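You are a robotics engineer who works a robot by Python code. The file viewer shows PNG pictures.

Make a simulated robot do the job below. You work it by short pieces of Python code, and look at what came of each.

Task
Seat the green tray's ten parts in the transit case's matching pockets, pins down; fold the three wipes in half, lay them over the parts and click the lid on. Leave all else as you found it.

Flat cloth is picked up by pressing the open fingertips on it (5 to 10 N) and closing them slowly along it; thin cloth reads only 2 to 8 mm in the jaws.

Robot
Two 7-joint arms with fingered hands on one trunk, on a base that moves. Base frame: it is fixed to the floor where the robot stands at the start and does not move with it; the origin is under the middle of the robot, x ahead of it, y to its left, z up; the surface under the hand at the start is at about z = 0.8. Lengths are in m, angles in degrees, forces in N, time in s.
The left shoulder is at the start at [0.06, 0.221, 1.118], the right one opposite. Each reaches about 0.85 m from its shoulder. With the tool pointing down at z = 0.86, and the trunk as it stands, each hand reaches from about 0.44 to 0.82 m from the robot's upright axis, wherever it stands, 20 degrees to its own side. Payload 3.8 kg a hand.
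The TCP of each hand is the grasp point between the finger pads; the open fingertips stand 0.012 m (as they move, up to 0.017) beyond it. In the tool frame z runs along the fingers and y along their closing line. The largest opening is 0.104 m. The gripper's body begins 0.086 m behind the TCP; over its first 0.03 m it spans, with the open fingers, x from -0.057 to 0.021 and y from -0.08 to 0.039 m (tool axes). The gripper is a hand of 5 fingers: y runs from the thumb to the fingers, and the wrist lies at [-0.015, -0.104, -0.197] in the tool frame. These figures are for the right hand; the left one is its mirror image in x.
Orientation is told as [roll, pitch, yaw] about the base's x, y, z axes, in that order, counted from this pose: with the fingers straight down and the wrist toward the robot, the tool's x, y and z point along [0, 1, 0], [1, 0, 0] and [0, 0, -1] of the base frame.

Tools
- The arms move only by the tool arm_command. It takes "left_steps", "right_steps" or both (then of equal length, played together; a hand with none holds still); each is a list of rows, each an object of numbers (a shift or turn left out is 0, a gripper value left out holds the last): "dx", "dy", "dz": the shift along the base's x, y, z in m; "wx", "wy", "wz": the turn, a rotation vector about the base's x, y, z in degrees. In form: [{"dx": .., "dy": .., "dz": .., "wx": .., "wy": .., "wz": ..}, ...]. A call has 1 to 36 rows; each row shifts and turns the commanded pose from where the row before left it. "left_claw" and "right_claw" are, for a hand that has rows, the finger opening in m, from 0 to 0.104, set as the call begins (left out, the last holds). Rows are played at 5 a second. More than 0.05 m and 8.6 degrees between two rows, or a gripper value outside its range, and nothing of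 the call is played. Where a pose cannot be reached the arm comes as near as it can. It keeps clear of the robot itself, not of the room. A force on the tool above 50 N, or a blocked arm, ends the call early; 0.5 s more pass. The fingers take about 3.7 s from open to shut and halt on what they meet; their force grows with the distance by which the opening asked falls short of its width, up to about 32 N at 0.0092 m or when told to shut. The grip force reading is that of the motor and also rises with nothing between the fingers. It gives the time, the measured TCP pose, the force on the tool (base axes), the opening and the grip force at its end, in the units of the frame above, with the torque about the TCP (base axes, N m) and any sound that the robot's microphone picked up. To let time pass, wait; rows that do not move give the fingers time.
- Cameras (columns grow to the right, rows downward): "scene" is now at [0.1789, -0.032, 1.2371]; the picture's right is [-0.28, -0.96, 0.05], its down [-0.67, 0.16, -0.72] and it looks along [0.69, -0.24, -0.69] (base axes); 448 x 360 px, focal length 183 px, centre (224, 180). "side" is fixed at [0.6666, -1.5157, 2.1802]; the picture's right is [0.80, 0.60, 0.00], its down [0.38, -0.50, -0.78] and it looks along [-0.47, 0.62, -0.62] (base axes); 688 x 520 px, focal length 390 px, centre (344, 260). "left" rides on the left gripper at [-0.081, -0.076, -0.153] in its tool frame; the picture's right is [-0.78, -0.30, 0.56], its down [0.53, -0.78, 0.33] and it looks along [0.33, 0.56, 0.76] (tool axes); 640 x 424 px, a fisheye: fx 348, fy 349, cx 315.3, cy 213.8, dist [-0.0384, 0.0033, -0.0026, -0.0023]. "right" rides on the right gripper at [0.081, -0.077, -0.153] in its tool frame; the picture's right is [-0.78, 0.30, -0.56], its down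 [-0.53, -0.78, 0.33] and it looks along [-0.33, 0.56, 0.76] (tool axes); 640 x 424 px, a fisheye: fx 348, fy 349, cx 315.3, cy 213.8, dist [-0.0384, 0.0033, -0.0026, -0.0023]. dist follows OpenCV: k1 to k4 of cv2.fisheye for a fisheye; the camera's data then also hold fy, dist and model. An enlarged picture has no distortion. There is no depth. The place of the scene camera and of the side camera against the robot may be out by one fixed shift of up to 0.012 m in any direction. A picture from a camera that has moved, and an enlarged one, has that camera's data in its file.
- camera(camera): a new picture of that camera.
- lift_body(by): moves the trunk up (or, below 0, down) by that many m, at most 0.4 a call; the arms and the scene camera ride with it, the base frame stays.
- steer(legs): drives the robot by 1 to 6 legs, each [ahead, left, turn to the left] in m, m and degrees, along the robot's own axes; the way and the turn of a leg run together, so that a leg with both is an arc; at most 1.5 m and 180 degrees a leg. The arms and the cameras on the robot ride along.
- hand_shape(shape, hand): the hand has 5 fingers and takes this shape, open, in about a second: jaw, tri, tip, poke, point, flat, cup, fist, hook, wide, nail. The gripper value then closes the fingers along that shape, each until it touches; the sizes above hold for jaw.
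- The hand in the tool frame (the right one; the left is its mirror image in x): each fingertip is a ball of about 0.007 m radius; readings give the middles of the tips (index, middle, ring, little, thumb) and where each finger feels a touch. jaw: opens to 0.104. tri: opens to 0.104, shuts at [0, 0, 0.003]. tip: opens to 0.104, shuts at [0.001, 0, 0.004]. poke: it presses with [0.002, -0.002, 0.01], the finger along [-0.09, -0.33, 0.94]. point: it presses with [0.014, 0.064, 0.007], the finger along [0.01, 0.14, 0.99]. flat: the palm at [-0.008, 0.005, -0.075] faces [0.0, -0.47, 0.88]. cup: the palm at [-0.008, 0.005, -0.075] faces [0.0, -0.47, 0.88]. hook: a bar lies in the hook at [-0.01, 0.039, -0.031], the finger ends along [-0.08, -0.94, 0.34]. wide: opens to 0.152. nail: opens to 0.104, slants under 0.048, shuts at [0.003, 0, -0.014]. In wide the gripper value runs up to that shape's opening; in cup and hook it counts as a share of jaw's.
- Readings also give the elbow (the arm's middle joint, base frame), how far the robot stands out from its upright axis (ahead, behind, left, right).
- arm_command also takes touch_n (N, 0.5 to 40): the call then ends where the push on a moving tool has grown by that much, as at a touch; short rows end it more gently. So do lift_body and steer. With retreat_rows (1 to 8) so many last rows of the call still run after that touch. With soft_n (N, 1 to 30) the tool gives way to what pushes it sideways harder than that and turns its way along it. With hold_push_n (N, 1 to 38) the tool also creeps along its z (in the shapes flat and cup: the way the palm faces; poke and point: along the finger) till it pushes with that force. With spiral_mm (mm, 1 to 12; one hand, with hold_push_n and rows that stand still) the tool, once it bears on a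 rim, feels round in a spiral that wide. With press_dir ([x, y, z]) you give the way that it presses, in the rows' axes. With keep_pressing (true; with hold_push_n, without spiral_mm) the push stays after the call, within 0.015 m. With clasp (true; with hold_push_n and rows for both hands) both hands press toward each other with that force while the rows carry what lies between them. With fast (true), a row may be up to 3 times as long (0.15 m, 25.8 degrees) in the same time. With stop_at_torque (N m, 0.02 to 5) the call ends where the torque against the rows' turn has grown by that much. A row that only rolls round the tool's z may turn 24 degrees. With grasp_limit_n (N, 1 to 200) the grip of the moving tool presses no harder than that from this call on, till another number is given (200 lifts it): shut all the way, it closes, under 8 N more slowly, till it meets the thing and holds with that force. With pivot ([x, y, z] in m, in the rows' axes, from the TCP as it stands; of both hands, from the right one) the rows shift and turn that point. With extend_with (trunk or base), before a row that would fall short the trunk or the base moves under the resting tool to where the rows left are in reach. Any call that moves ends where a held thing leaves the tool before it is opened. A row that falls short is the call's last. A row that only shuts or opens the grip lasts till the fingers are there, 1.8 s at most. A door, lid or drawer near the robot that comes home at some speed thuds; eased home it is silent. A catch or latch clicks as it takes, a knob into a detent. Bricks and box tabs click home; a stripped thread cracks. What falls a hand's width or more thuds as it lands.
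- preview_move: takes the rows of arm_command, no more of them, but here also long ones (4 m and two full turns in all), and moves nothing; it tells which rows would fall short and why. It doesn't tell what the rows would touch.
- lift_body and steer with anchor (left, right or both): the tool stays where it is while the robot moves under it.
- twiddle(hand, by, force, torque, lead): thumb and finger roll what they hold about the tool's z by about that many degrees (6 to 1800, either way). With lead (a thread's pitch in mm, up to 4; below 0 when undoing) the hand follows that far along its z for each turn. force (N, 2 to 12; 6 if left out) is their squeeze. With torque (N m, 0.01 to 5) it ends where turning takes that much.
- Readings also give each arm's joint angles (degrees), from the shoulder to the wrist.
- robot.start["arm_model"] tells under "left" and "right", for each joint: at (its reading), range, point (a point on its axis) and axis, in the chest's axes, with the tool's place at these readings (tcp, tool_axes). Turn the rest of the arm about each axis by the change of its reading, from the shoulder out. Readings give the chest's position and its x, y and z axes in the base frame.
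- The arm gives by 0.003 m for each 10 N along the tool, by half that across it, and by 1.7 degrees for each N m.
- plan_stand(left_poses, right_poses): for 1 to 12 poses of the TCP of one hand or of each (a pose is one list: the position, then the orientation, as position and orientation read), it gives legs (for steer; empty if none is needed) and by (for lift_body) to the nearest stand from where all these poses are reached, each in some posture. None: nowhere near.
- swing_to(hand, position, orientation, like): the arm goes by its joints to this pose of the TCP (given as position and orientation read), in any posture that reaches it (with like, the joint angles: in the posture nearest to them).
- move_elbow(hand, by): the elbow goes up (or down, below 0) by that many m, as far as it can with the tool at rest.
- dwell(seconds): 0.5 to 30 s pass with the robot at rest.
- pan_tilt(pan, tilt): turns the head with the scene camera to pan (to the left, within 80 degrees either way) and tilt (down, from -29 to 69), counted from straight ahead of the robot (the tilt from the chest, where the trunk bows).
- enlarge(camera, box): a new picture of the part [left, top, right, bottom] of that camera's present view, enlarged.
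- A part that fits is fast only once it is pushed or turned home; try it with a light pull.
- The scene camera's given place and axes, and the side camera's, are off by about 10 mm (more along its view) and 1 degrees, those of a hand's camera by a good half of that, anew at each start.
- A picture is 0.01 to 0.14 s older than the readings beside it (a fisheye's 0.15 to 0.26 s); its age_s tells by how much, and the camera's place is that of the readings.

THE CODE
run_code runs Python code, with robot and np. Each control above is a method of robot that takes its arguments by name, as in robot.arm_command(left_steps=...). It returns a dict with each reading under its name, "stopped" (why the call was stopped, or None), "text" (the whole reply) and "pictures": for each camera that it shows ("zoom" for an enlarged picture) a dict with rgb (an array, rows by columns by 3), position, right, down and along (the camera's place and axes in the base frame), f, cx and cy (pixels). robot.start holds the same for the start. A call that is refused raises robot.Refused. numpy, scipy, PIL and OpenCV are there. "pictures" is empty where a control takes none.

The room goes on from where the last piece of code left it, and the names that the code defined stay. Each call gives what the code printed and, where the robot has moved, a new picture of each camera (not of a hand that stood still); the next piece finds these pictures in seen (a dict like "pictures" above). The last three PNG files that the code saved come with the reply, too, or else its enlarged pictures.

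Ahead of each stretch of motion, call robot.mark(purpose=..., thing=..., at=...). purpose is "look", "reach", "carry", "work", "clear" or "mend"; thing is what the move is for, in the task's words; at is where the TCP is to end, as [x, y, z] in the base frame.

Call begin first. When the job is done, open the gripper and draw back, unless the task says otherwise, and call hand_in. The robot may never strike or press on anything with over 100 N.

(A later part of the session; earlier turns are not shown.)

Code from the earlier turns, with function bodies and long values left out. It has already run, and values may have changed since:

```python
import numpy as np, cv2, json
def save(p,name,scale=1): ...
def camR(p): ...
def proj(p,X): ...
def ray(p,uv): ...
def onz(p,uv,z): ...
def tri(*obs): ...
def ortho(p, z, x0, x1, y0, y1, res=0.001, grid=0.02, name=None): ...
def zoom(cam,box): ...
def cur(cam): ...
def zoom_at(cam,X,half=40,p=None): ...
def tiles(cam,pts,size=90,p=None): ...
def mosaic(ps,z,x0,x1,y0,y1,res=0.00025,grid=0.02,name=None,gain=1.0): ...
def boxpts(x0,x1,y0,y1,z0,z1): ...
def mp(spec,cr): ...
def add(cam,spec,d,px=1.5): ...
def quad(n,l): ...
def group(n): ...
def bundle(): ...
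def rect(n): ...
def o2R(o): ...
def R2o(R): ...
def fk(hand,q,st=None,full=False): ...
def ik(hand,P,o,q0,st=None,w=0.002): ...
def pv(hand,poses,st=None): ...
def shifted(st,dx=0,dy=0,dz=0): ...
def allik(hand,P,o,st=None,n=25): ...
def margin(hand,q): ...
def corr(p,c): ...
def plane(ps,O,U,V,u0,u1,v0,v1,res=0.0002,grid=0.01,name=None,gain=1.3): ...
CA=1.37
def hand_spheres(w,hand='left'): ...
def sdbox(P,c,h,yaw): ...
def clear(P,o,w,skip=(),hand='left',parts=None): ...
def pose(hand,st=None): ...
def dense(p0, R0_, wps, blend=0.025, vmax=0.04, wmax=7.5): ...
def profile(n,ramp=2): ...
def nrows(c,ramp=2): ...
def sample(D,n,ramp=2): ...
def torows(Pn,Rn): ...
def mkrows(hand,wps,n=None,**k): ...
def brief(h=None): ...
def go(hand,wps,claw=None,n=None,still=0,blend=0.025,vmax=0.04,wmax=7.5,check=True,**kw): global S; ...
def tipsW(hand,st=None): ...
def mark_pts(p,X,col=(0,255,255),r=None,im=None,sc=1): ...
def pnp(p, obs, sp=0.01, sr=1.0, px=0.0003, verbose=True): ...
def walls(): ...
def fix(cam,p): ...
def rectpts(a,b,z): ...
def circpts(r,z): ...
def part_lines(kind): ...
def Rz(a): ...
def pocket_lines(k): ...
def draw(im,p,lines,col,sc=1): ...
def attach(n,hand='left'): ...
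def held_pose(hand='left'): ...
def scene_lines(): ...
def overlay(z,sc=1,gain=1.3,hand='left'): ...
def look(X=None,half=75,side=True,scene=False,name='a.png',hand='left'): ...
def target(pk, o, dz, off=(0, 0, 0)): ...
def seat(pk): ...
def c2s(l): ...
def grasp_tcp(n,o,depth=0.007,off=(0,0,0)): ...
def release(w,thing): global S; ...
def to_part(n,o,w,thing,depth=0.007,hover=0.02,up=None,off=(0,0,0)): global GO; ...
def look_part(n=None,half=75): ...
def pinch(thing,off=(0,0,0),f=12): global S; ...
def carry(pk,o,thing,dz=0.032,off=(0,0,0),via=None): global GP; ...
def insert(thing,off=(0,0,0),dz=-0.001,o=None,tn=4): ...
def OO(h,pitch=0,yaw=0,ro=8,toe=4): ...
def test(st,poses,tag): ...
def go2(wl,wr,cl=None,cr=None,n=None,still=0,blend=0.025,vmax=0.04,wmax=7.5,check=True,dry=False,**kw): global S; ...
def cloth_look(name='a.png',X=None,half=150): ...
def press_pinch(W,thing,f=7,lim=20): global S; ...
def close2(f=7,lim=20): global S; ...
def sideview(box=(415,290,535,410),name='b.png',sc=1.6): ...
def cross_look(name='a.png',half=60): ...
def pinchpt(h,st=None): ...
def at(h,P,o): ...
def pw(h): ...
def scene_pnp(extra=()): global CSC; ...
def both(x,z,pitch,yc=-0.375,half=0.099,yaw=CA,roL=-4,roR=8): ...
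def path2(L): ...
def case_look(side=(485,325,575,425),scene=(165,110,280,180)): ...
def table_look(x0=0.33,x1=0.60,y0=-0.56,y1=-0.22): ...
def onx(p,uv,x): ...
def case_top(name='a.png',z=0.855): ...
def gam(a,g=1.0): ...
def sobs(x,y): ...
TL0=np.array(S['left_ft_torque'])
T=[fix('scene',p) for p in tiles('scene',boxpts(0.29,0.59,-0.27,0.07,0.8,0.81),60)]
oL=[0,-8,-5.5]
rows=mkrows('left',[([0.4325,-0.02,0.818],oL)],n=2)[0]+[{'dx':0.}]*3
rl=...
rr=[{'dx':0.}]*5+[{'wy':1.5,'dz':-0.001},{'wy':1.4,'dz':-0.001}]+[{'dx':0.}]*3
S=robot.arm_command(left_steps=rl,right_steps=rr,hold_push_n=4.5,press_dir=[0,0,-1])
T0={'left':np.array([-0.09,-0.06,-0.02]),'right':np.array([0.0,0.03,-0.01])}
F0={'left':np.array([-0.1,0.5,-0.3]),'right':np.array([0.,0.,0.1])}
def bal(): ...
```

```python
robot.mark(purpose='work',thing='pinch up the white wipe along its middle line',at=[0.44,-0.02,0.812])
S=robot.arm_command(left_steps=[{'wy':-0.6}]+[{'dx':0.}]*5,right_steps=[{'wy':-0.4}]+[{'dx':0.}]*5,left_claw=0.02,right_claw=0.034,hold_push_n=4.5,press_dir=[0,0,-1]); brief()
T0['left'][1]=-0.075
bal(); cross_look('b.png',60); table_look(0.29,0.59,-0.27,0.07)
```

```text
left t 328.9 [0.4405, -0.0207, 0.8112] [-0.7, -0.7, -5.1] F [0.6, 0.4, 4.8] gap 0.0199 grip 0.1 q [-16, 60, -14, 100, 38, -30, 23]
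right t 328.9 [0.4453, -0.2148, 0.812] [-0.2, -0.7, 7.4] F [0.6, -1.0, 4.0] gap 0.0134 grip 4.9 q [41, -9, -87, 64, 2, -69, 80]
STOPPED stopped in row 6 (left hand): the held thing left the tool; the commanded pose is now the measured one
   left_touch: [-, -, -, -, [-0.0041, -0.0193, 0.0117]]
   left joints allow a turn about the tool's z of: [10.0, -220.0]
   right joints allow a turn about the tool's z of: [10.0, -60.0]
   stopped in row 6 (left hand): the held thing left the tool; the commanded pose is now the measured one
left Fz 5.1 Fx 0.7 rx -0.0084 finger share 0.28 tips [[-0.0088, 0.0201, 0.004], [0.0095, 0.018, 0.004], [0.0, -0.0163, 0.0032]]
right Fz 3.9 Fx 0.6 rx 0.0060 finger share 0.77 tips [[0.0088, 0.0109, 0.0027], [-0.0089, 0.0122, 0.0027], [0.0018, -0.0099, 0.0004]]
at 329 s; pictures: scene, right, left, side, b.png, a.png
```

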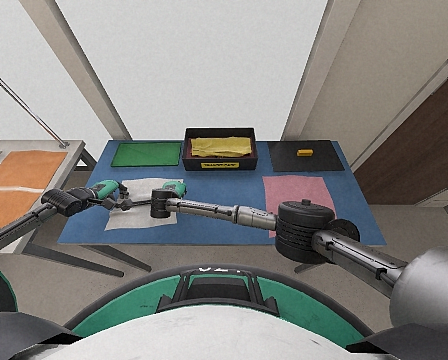

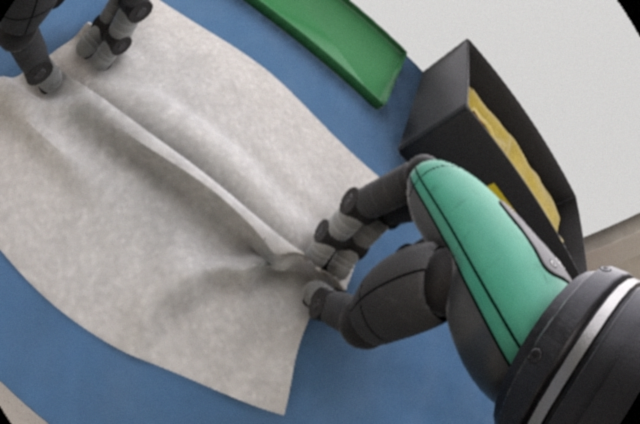

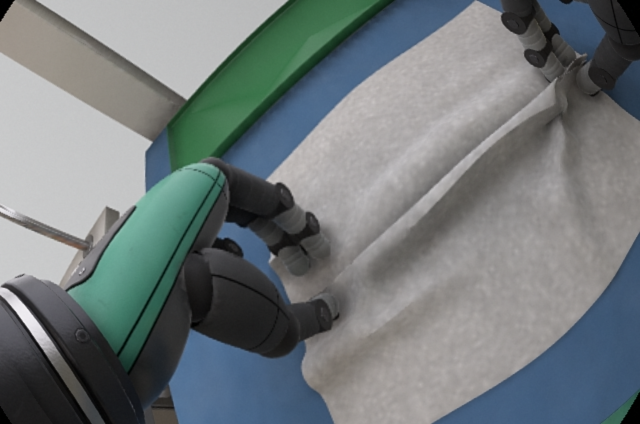

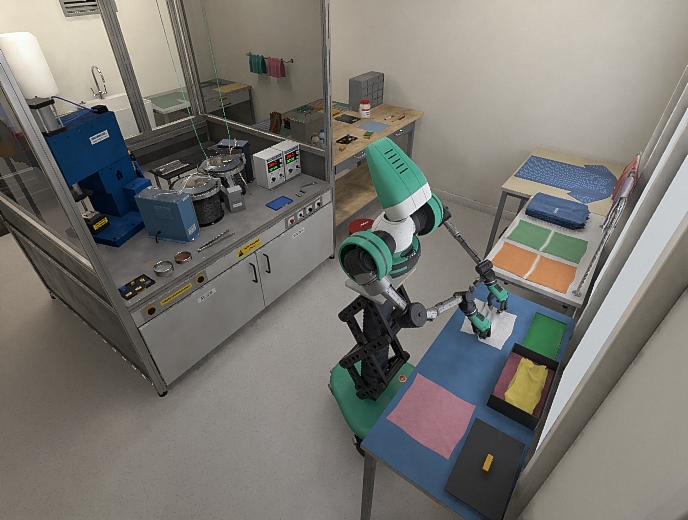

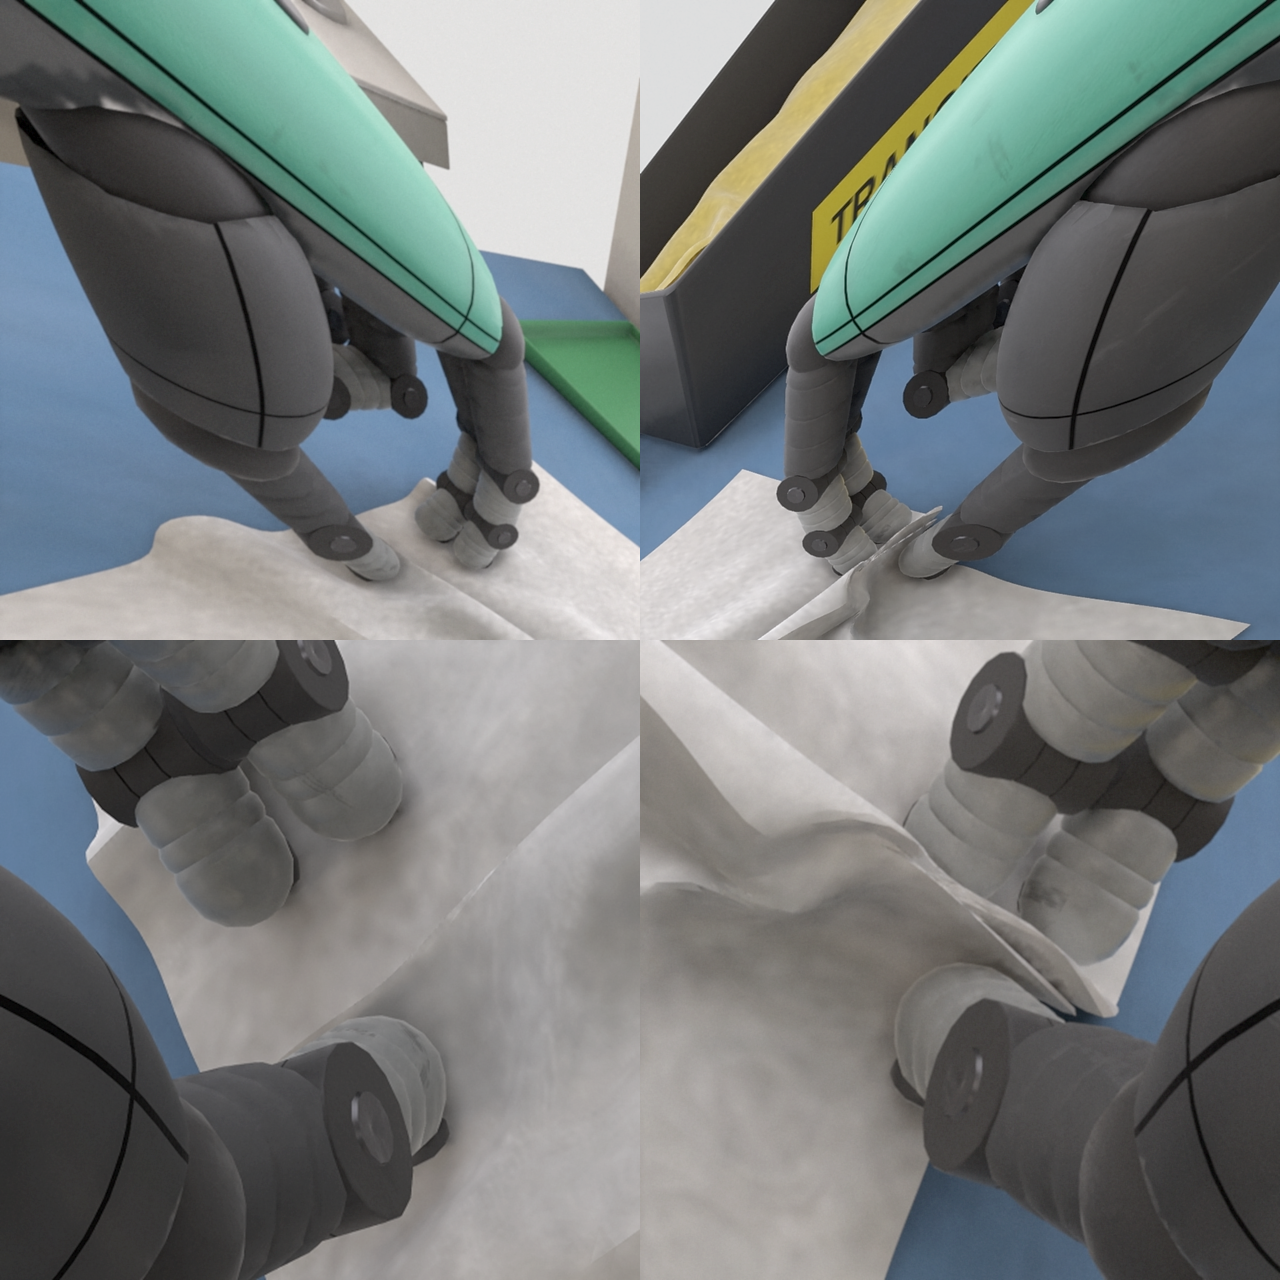

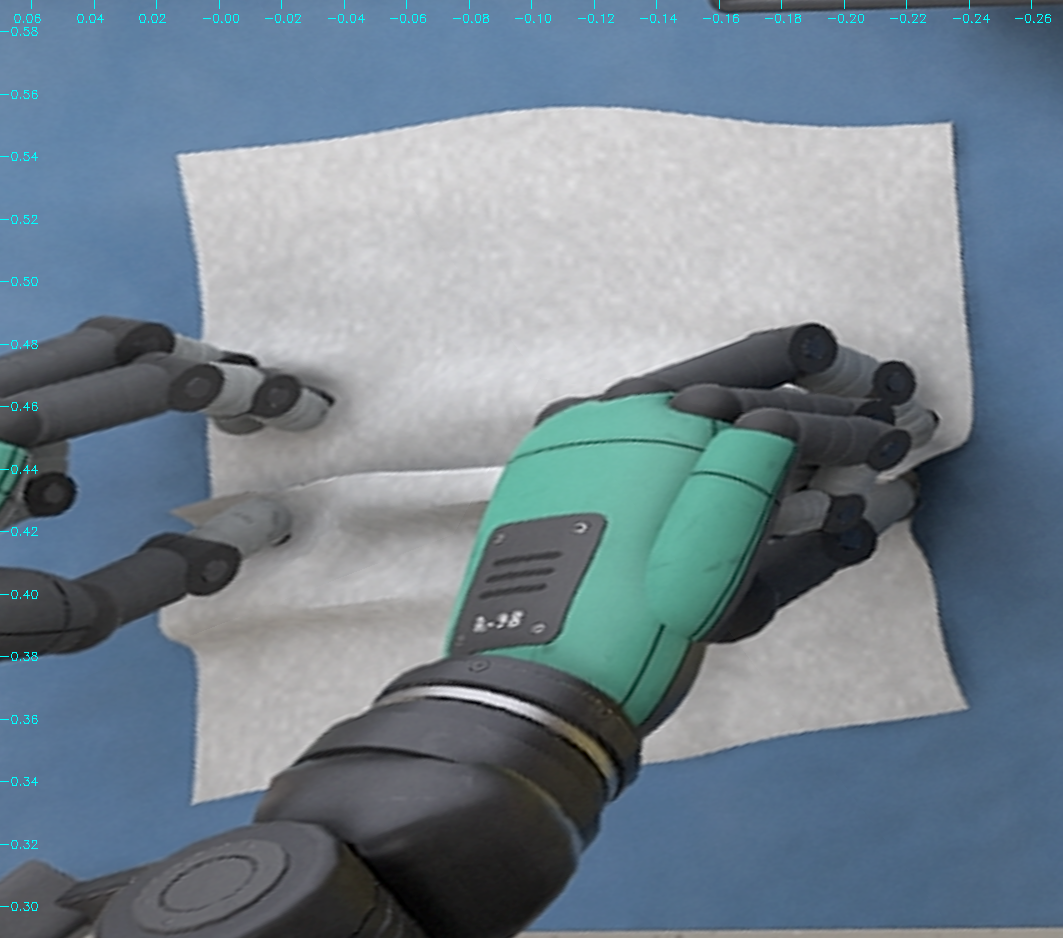

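```python
S=robot.arm_command(right_steps=[{'dx':0.}]*4,right_claw=0.0,hold_push_n=3,press_dir=[0,0,-1],grasp_limit_n=24); brief('right'); print(S['right_fingertips'])
robot.mark(purpose='mend',thing='white wipe: set the left hand astride the upright ridge',at=[0.439,-0.042,0.813])
go2([([0.4405,-0.021,0.822],[0,-0.7,-5]),([0.4395,-0.04,0.825],[0,-0.7,-5])],[([0.4453,-0.2148,0.817],[3,-0.7,7.4]),([0.4453,-0.2148,0.819],[8,-0.7,7.4])],cl=0.044,n=6)
print(S['right_fingertips'],S['left_ft_torque'],S['left_wrist_force'])
cross_look('b.png',60); table_look(0.29,0.59,-0.27,0.07)
```

```text
right t 330.5 [0.4449, -0.2145, 0.8123] [-0.2, -0.6, 7.5] F [1.4, -0.2, 3.4] gap 0.0045 grip 23.8 q [41, -8, -87, 65, 2, -69, 80]
   left_touch: [-, -, -, -, [-0.0039, -0.022, 0.0118]]
   right joints allow a turn about the tool's z of: [10.0, -70.0]
[[0.007, 0.0077, 0.0028], [-0.0063, 0.0088, 0.0032], [-0.0258, -0.0037, -0.065], [-0.0372, -0.0064, -0.0699], [0.002, -0.0067, 0.001]]
left t 332.2 [0.4387, -0.0395, 0.823] [-0.2, -0.9, -5.0] F [-0.4, 0.5, -0.3] gap 0.0448 grip 0.1 q [-18, 58, -12, 105, 33, -34, 26]
right t 332.2 [0.4449, -0.2147, 0.8182] [8.1, -0.8, 7.4] F [0.1, 0.1, 0.5] gap 0.0 grip 23.6 q [42, -2, -87, 72, 4, -63, 85]
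   left joints allow a turn about the tool's z of: [20.0, -220.0]
   right joints allow a turn about the tool's z of: [30.0, -60.0]
[[0.0119, 0.0024, 0.0031], [-0.0073, 0.0066, 0.0039], [-0.0258, -0.0037, -0.065], [-0.0378, -0.0051, -0.0703], [-0.0004, -0.0059, 0.0019]] [-0.09, -0.1, -0.02] [-0.4, 0.5, -0.3]
at 333 s; pictures: scene, right, left, side, b.png, a.png
```

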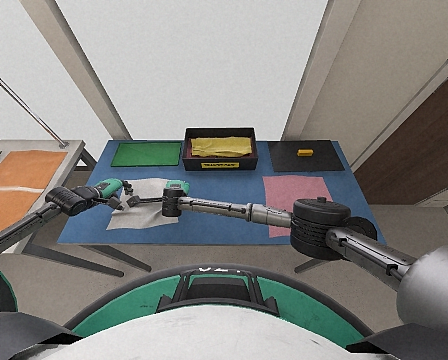

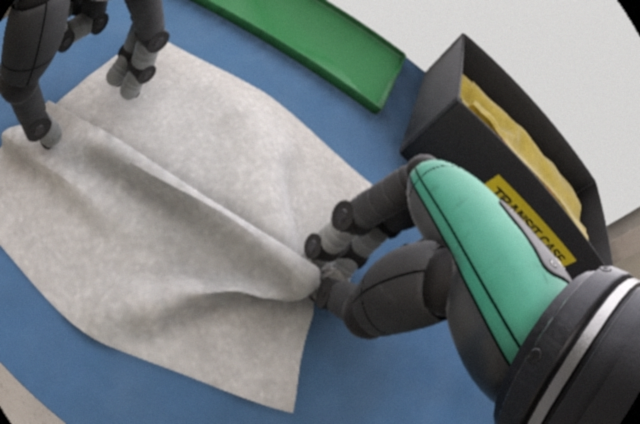

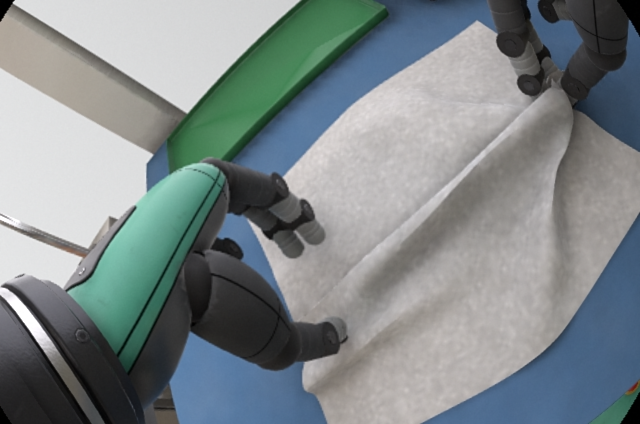

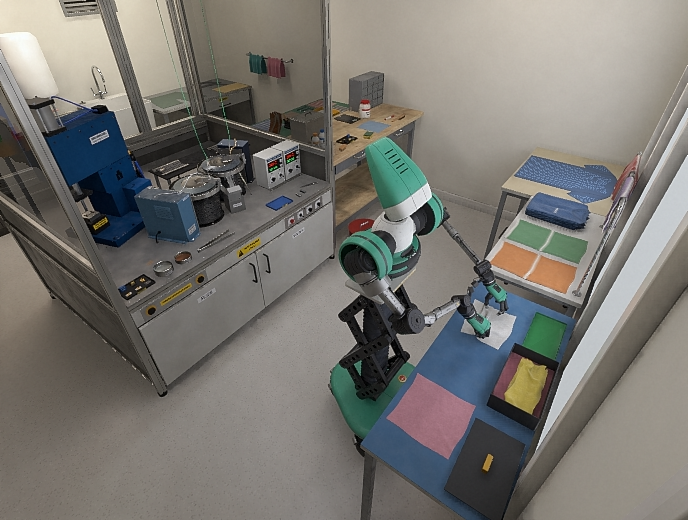

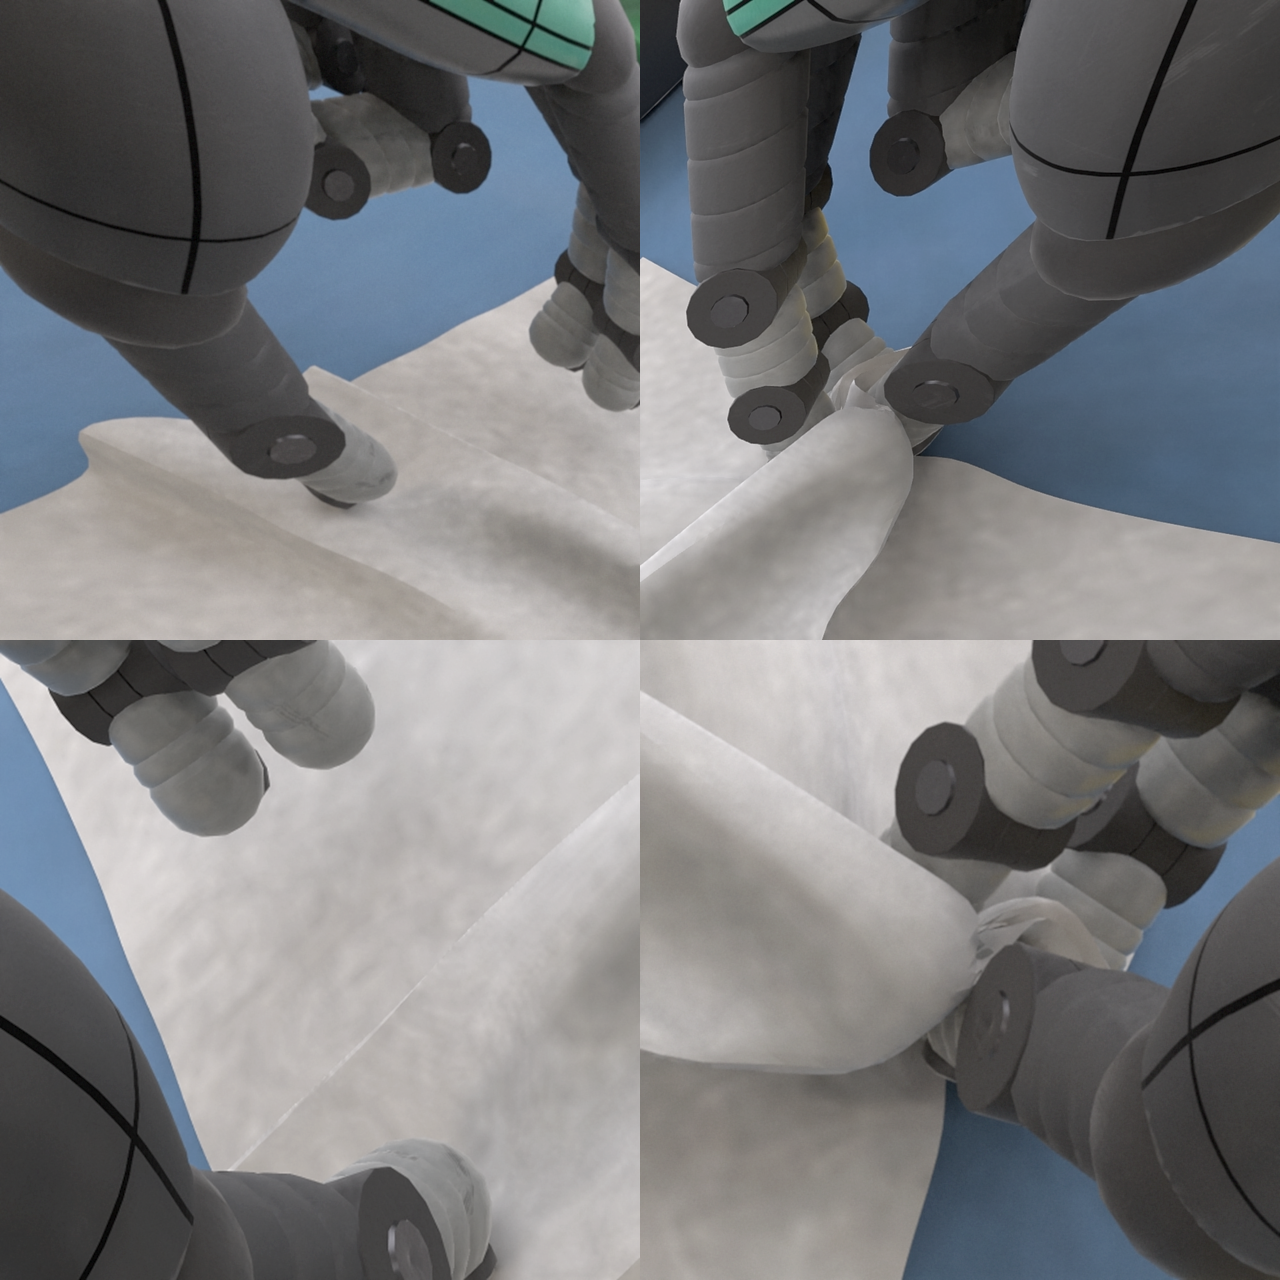

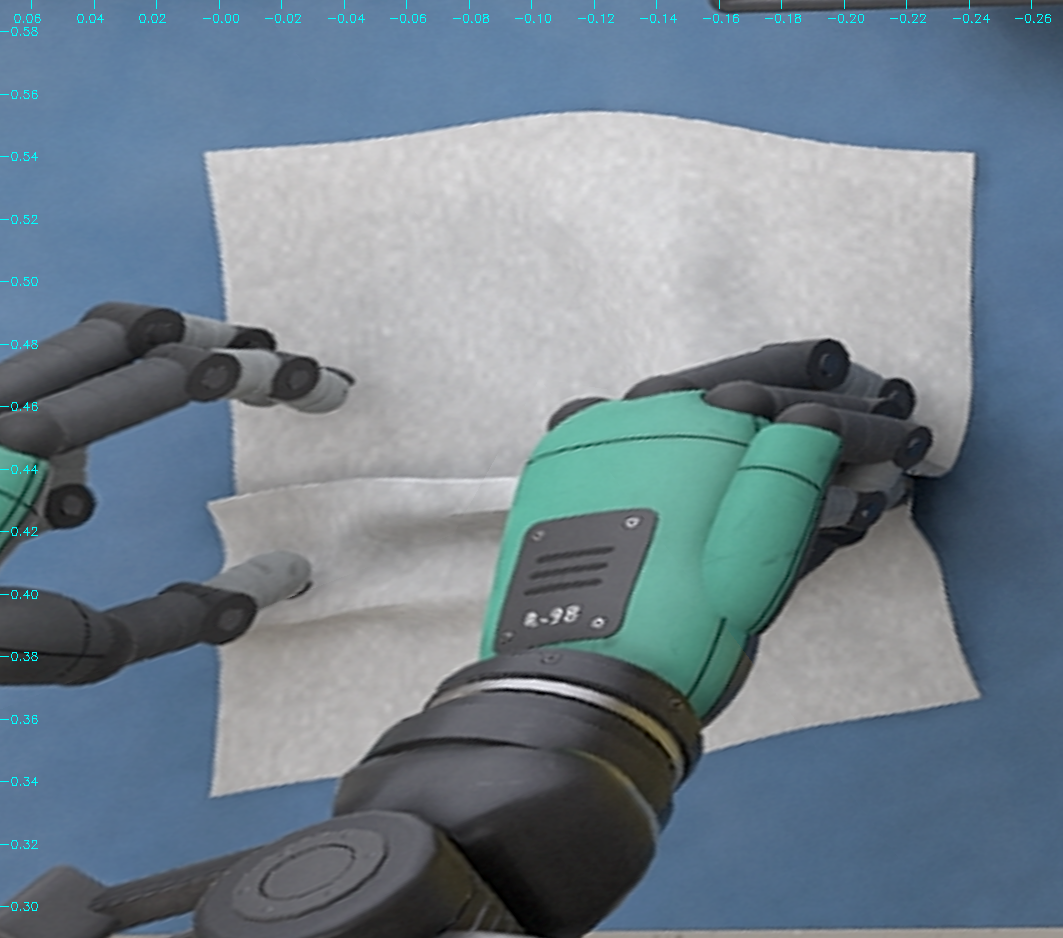

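```python
robot.mark(purpose='work',thing='pinch the white wipe at the left end of its ridge',at=[0.432,-0.042,0.812])
oL=[0,-0.7,-5]
go('left',[([0.4325,-0.042,0.822],oL)],claw=0.029,n=3,still=1)
T0['left']=np.array(S['left_ft_torque']); F0['left']=np.array(S['left_wrist_force']); print(T0,F0)
rows=mkrows('left',[([0.432,-0.042,0.8135],oL)],n=3)[0]+[{'dx':0.}]*3
S=robot.arm_command(left_steps=rows,hold_push_n=4.5,press_dir=[0,0,-1]); brief('left'); bal()
cross_look('b.png',55); table_look(0.29,0.59,-0.27,0.07)
```

```text
left t 334.0 [0.433, -0.042, 0.8222] [0.3, -0.5, -5.0] F [-0.2, 0.6, -0.1] gap 0.0269 grip 0.1 q [-19, 58, -12, 106, 32, -35, 27]
   left joints allow a turn about the tool's z of: [20.0, -220.0]
{'left': array([-0.09, -0.06, -0.03]), 'right': array([ 0.  ,  0.03, -0.01])} {'left': array([-0.2,  0.6, -0.1]), 'right': array([0. , 0. , 0.1])}
left t 335.4 [0.4321, -0.042, 0.8117] [-0.1, -0.4, -5.0] F [-0.3, 0.5, 4.8] gap 0.0297 grip 0.0 q [-18, 57, -13, 104, 32, -33, 26]
   left_touch: [-, -, -, -, [-0.0035, -0.0256, 0.0118]]
   left joints allow a turn about the tool's z of: [20.0, -220.0]
left Fz 4.9 Fx -0.1 rx -0.0181 finger share 0.15 tips [[-0.0093, 0.0212, 0.0043], [0.0092, 0.0221, 0.004], [0.0001, -0.022, 0.003]]
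right Fz 0.6 Fx -0.2 rx 0.0203 finger share 2.15 tips [[0.0106, 0.0009, 0.0026], [-0.0094, 0.0089, 0.004], [-0.0029, -0.0055, 0.0009]]
at 336 s; pictures: scene, left, side, b.png, a.png
```

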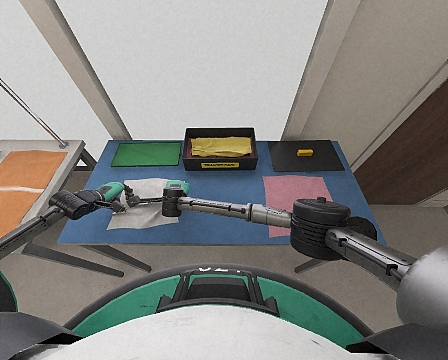

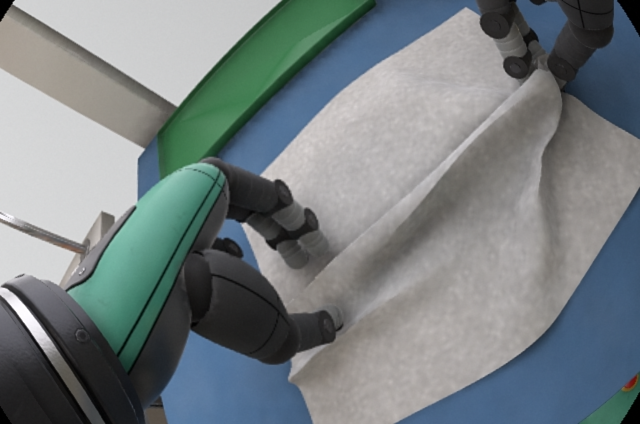

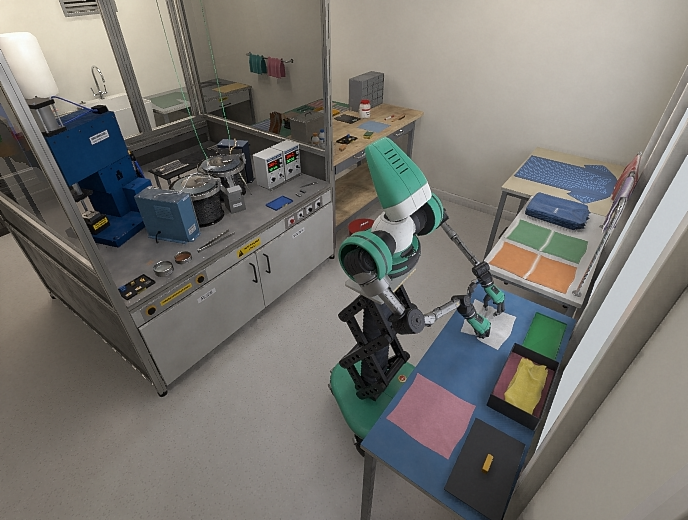

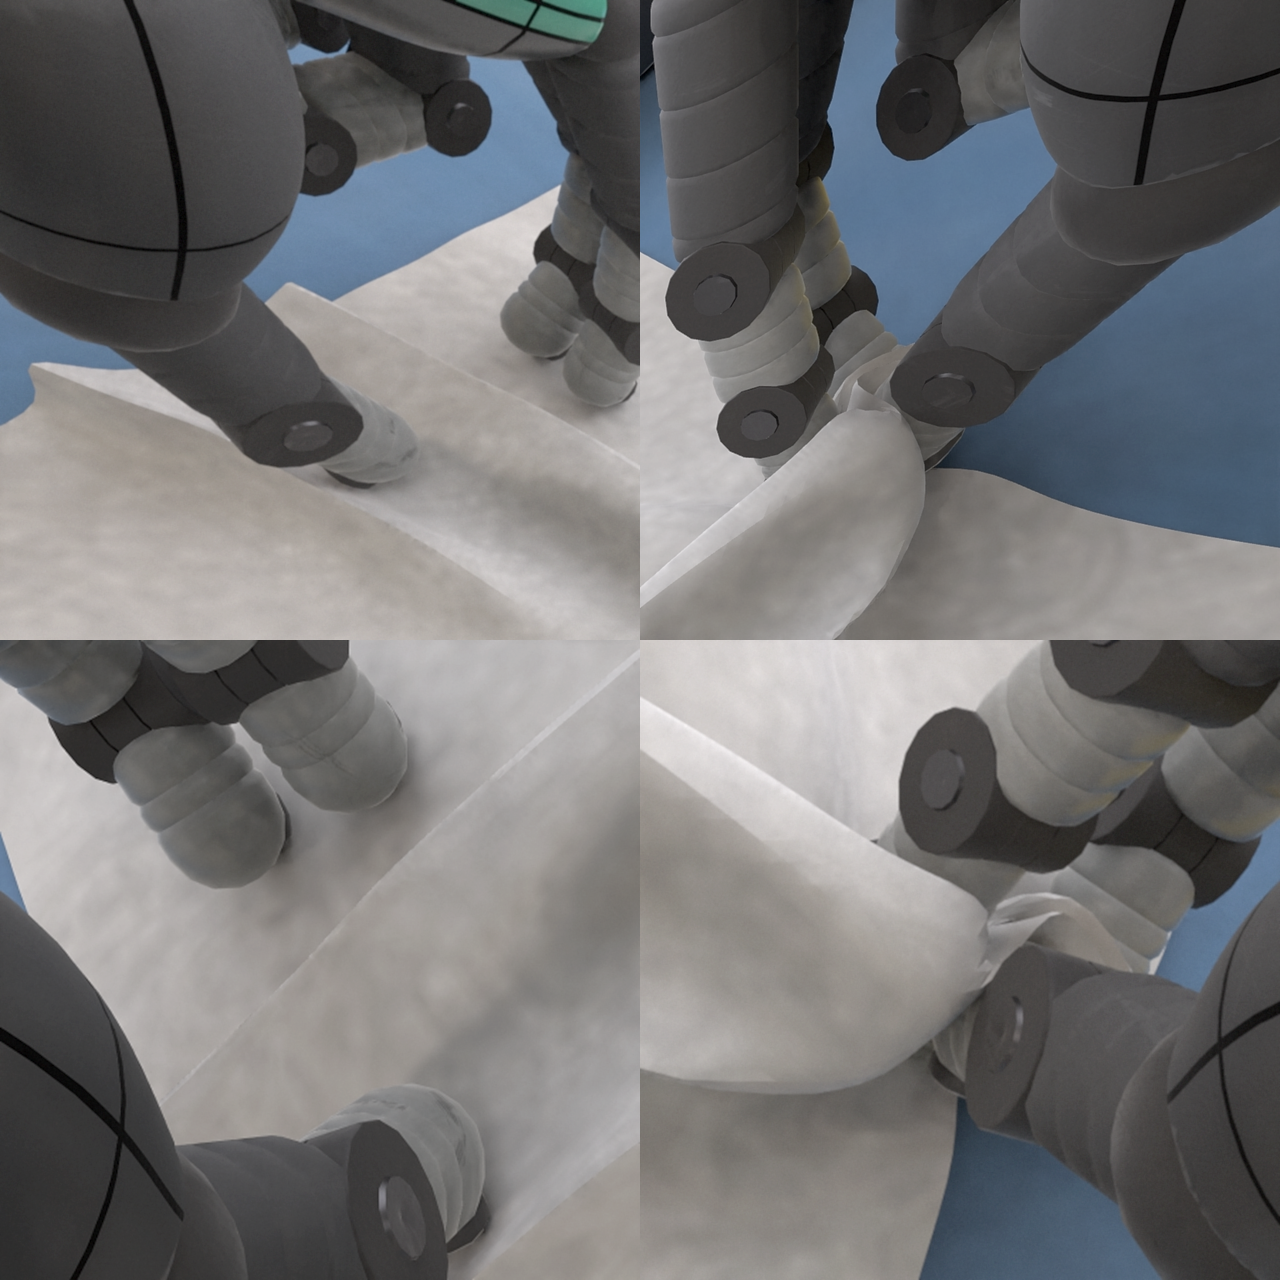

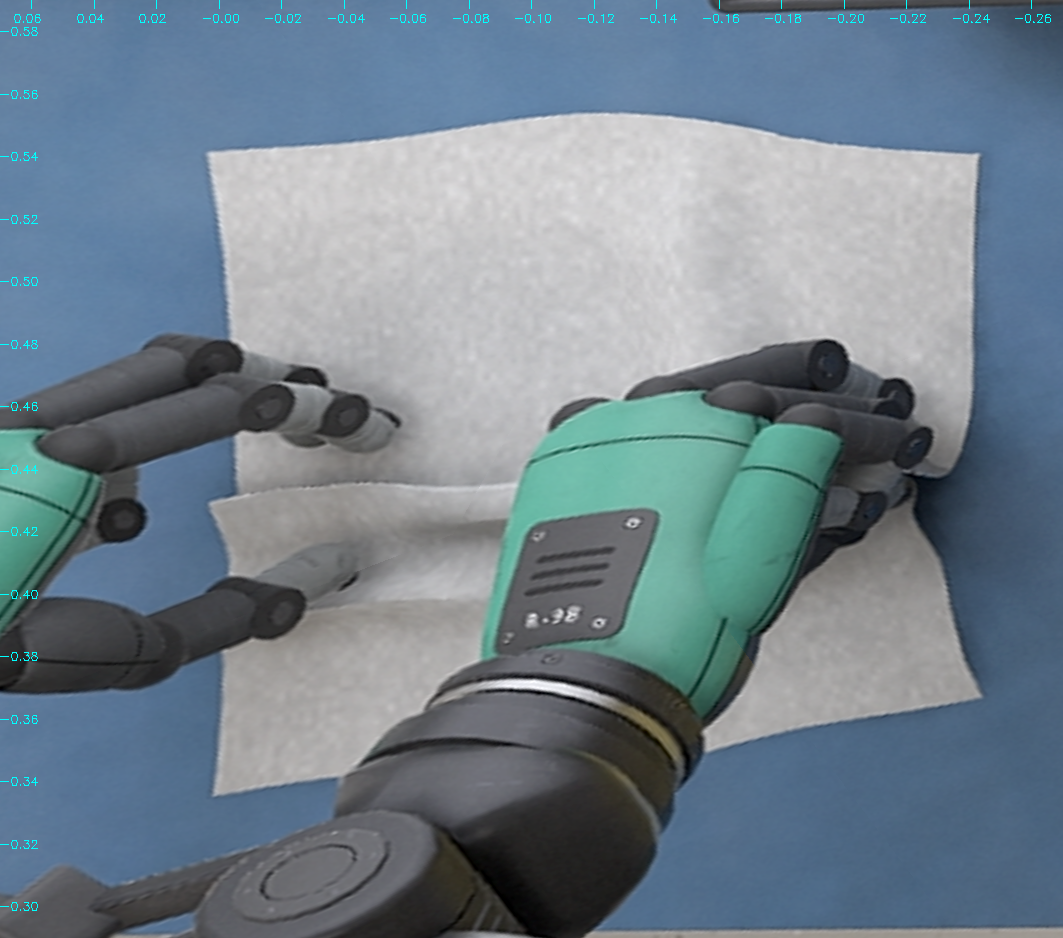

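```python
rows=[{'wy':0.5}]+[{'dx':0.0012}]*5+[{'dx':0.}]*2
S=robot.arm_command(left_steps=rows,left_claw=0.0,hold_push_n=4,press_dir=[0,0,-1],grasp_limit_n=24); brief(); bal()
cross_look('b.png',50); table_look(0.29,0.59,-0.27,0.07)
```

```text
left t 337.6 [0.4376, -0.0417, 0.8128] [-0.2, -0.2, -5.0] F [-0.6, 0.8, 3.1] gap 0.0 grip 23.9 q [-17, 57, -14, 103, 33, -34, 25]
right t 337.6 [0.4449, -0.2145, 0.8178] [8.1, -0.8, 7.5] F [-0.1, 0.4, 0.4] gap 0.0 grip 23.4 q [42, -2, -87, 72, 4, -63, 85]
   left joints allow a turn about the tool's z of: [20.0, -220.0]
left Fz 3.2 Fx -0.4 rx 0.0139 finger share 2.36 tips [[-0.0083, 0.0002, 0.0035], [0.0087, -0.0037, 0.0021], [-0.0003, -0.0102, 0.0043]]
right Fz 0.3 Fx -0.1 rx 0.0022 finger share 0.80 tips [[0.0106, 0.0009, 0.0026], [-0.0094, 0.0089, 0.004], [-0.0029, -0.0055, 0.0009]]
at 339 s; pictures: scene, left, side, b.png, a.png
```

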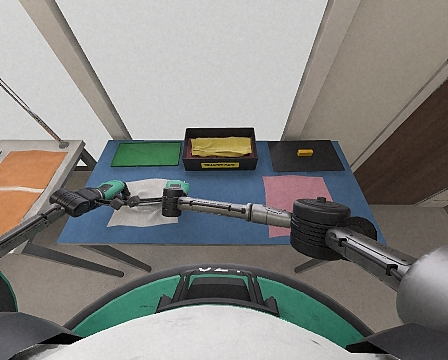

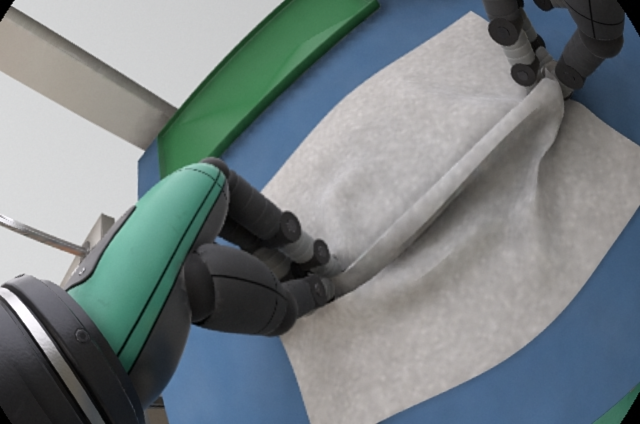

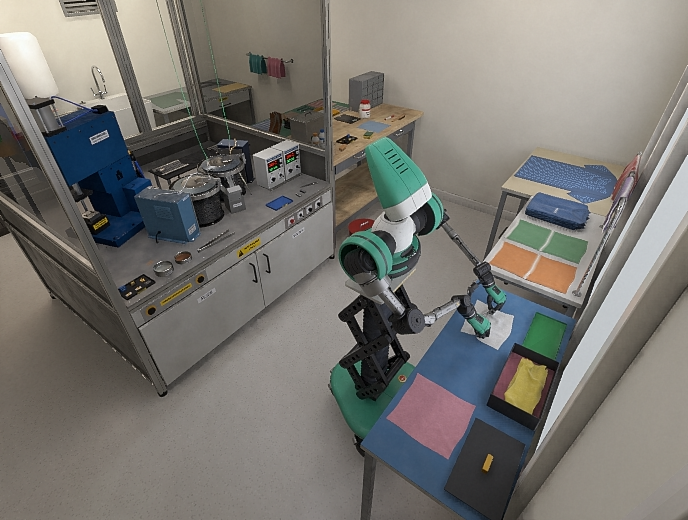

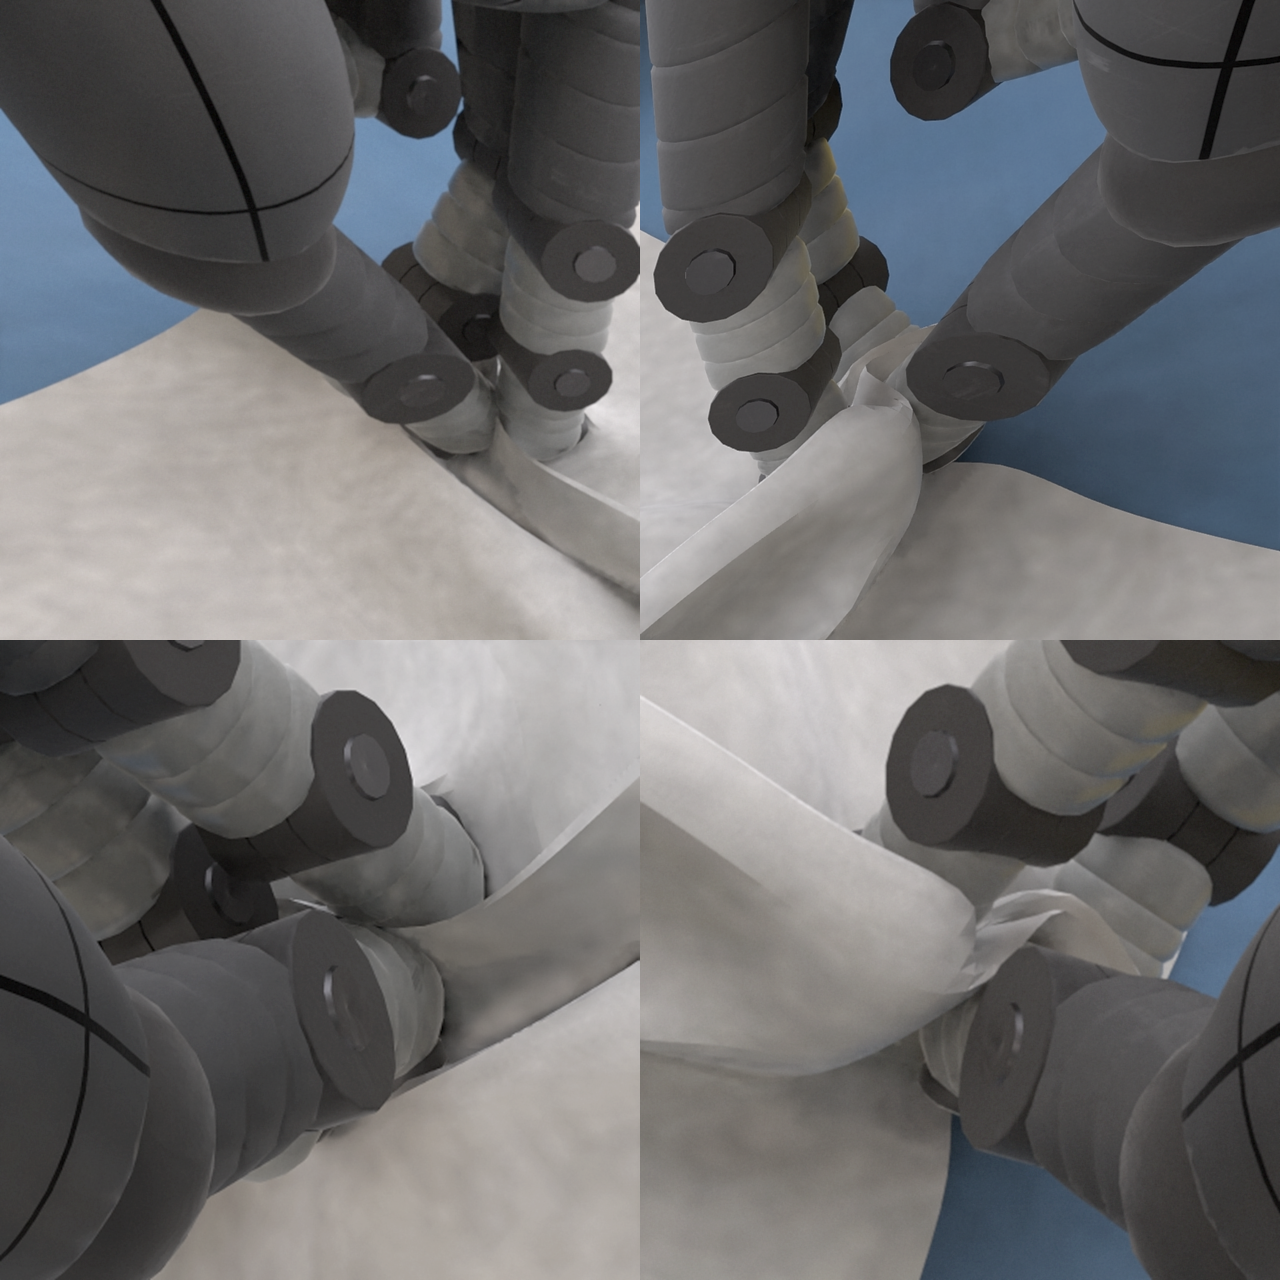

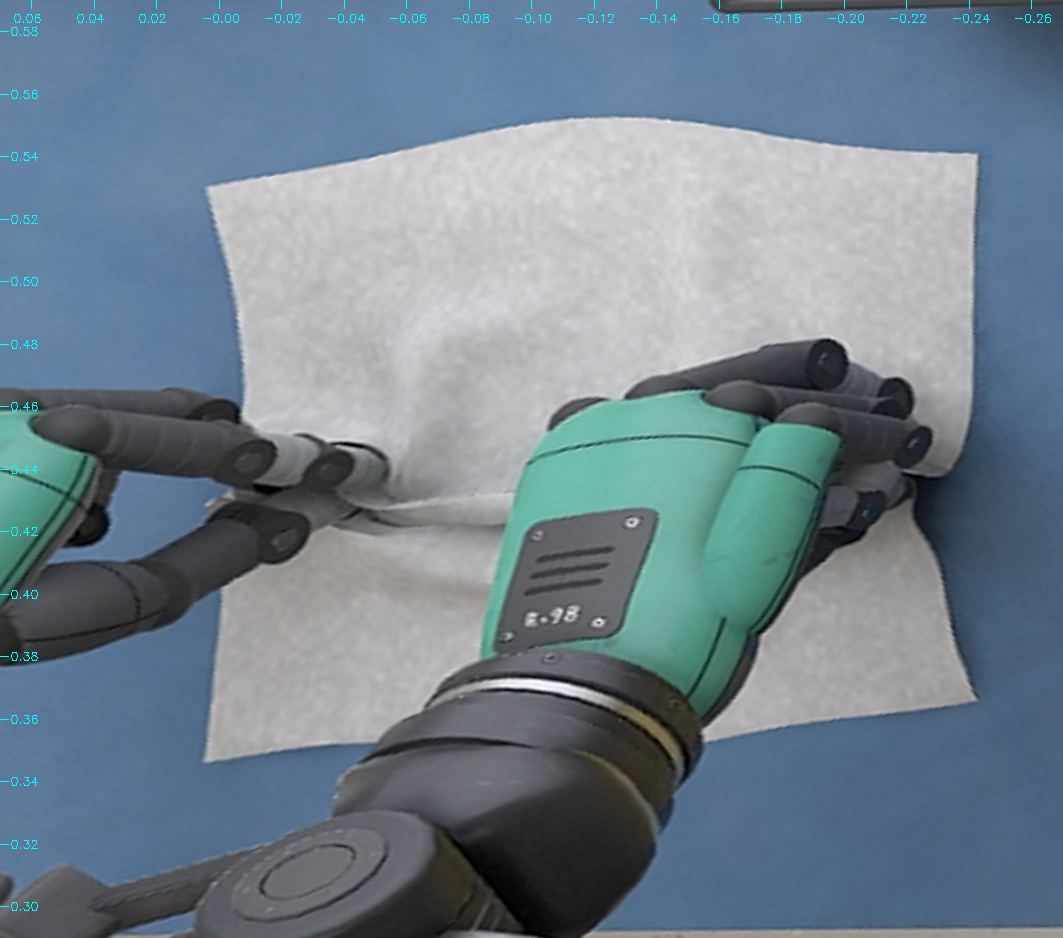

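```python
PP={h:pinchpt(h) for h in ('left','right')}; pl,pr=pw('left'),pw('right'); print(PP,pl,pr,np.linalg.norm((pl-pr)[:2]))
hw=np.linalg.norm((pl-pr)[:2])/2; yc0=(pl[1]+pr[1])/2
def both2(x,z,pitch,yc,half,yaw=CA,roL=-5,roR=8,toeL=5,toeR=5):
    v=np.array([-np.sin(np.radians(yaw)),np.cos(np.radians(yaw)),0]); c=np.array([x,yc,z])
    return at('left',c+v*half,[roL,pitch,yaw-toeL]),at('right',c-v*half,[roR,pitch,yaw+toeR])
robot.mark(purpose='work',thing='fold the white wipe by lifting its middle line',at=[0.45,-0.14,0.95])
L=[both2(0.439,0.84,-0.5,yc0,hw,yaw=2,roL=-1,toeL=7),both2(0.44,0.90,-1,yc0,hw,yaw=2,roL=-4,toeL=6),both2(0.45,0.955,-3,yc0-0.012,hw,roL=-5)]
wl,wr=path2(L); go2(wl,wr,vmax=0.014)
case_look(side=(430,270,550,380),scene=(95,125,235,245))
```

```text
{'left': array([-0.0001, -0.006 ,  0.0036]), 'right': array([-0.0011, -0.0003,  0.0021])} [ 0.4317 -0.0412  0.8092] [ 0.4447 -0.2154  0.8156] 0.17461925779168488
left t 341.9 [0.4536, -0.0528, 0.9593] [-4.7, -2.8, -3.8] F [-0.4, 0.3, -0.3] gap 0.0 grip 23.8 q [-33, 71, 13, 121, 49, -42, 32]
right t 341.9 [0.4528, -0.2262, 0.9575] [8.0, -3.2, 6.4] F [-0.1, -0.2, 0.4] gap 0.0 grip 24.0 q [49, 3, -80, 94, 11, -82, 80]
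   left joints allow a turn about the tool's z of: [20.0, -90.0]
   right joints allow a turn about the tool's z of: [40.0, -160.0]
at 342 s; pictures: scene, right, left, side, a.png, b.png, c.png
```

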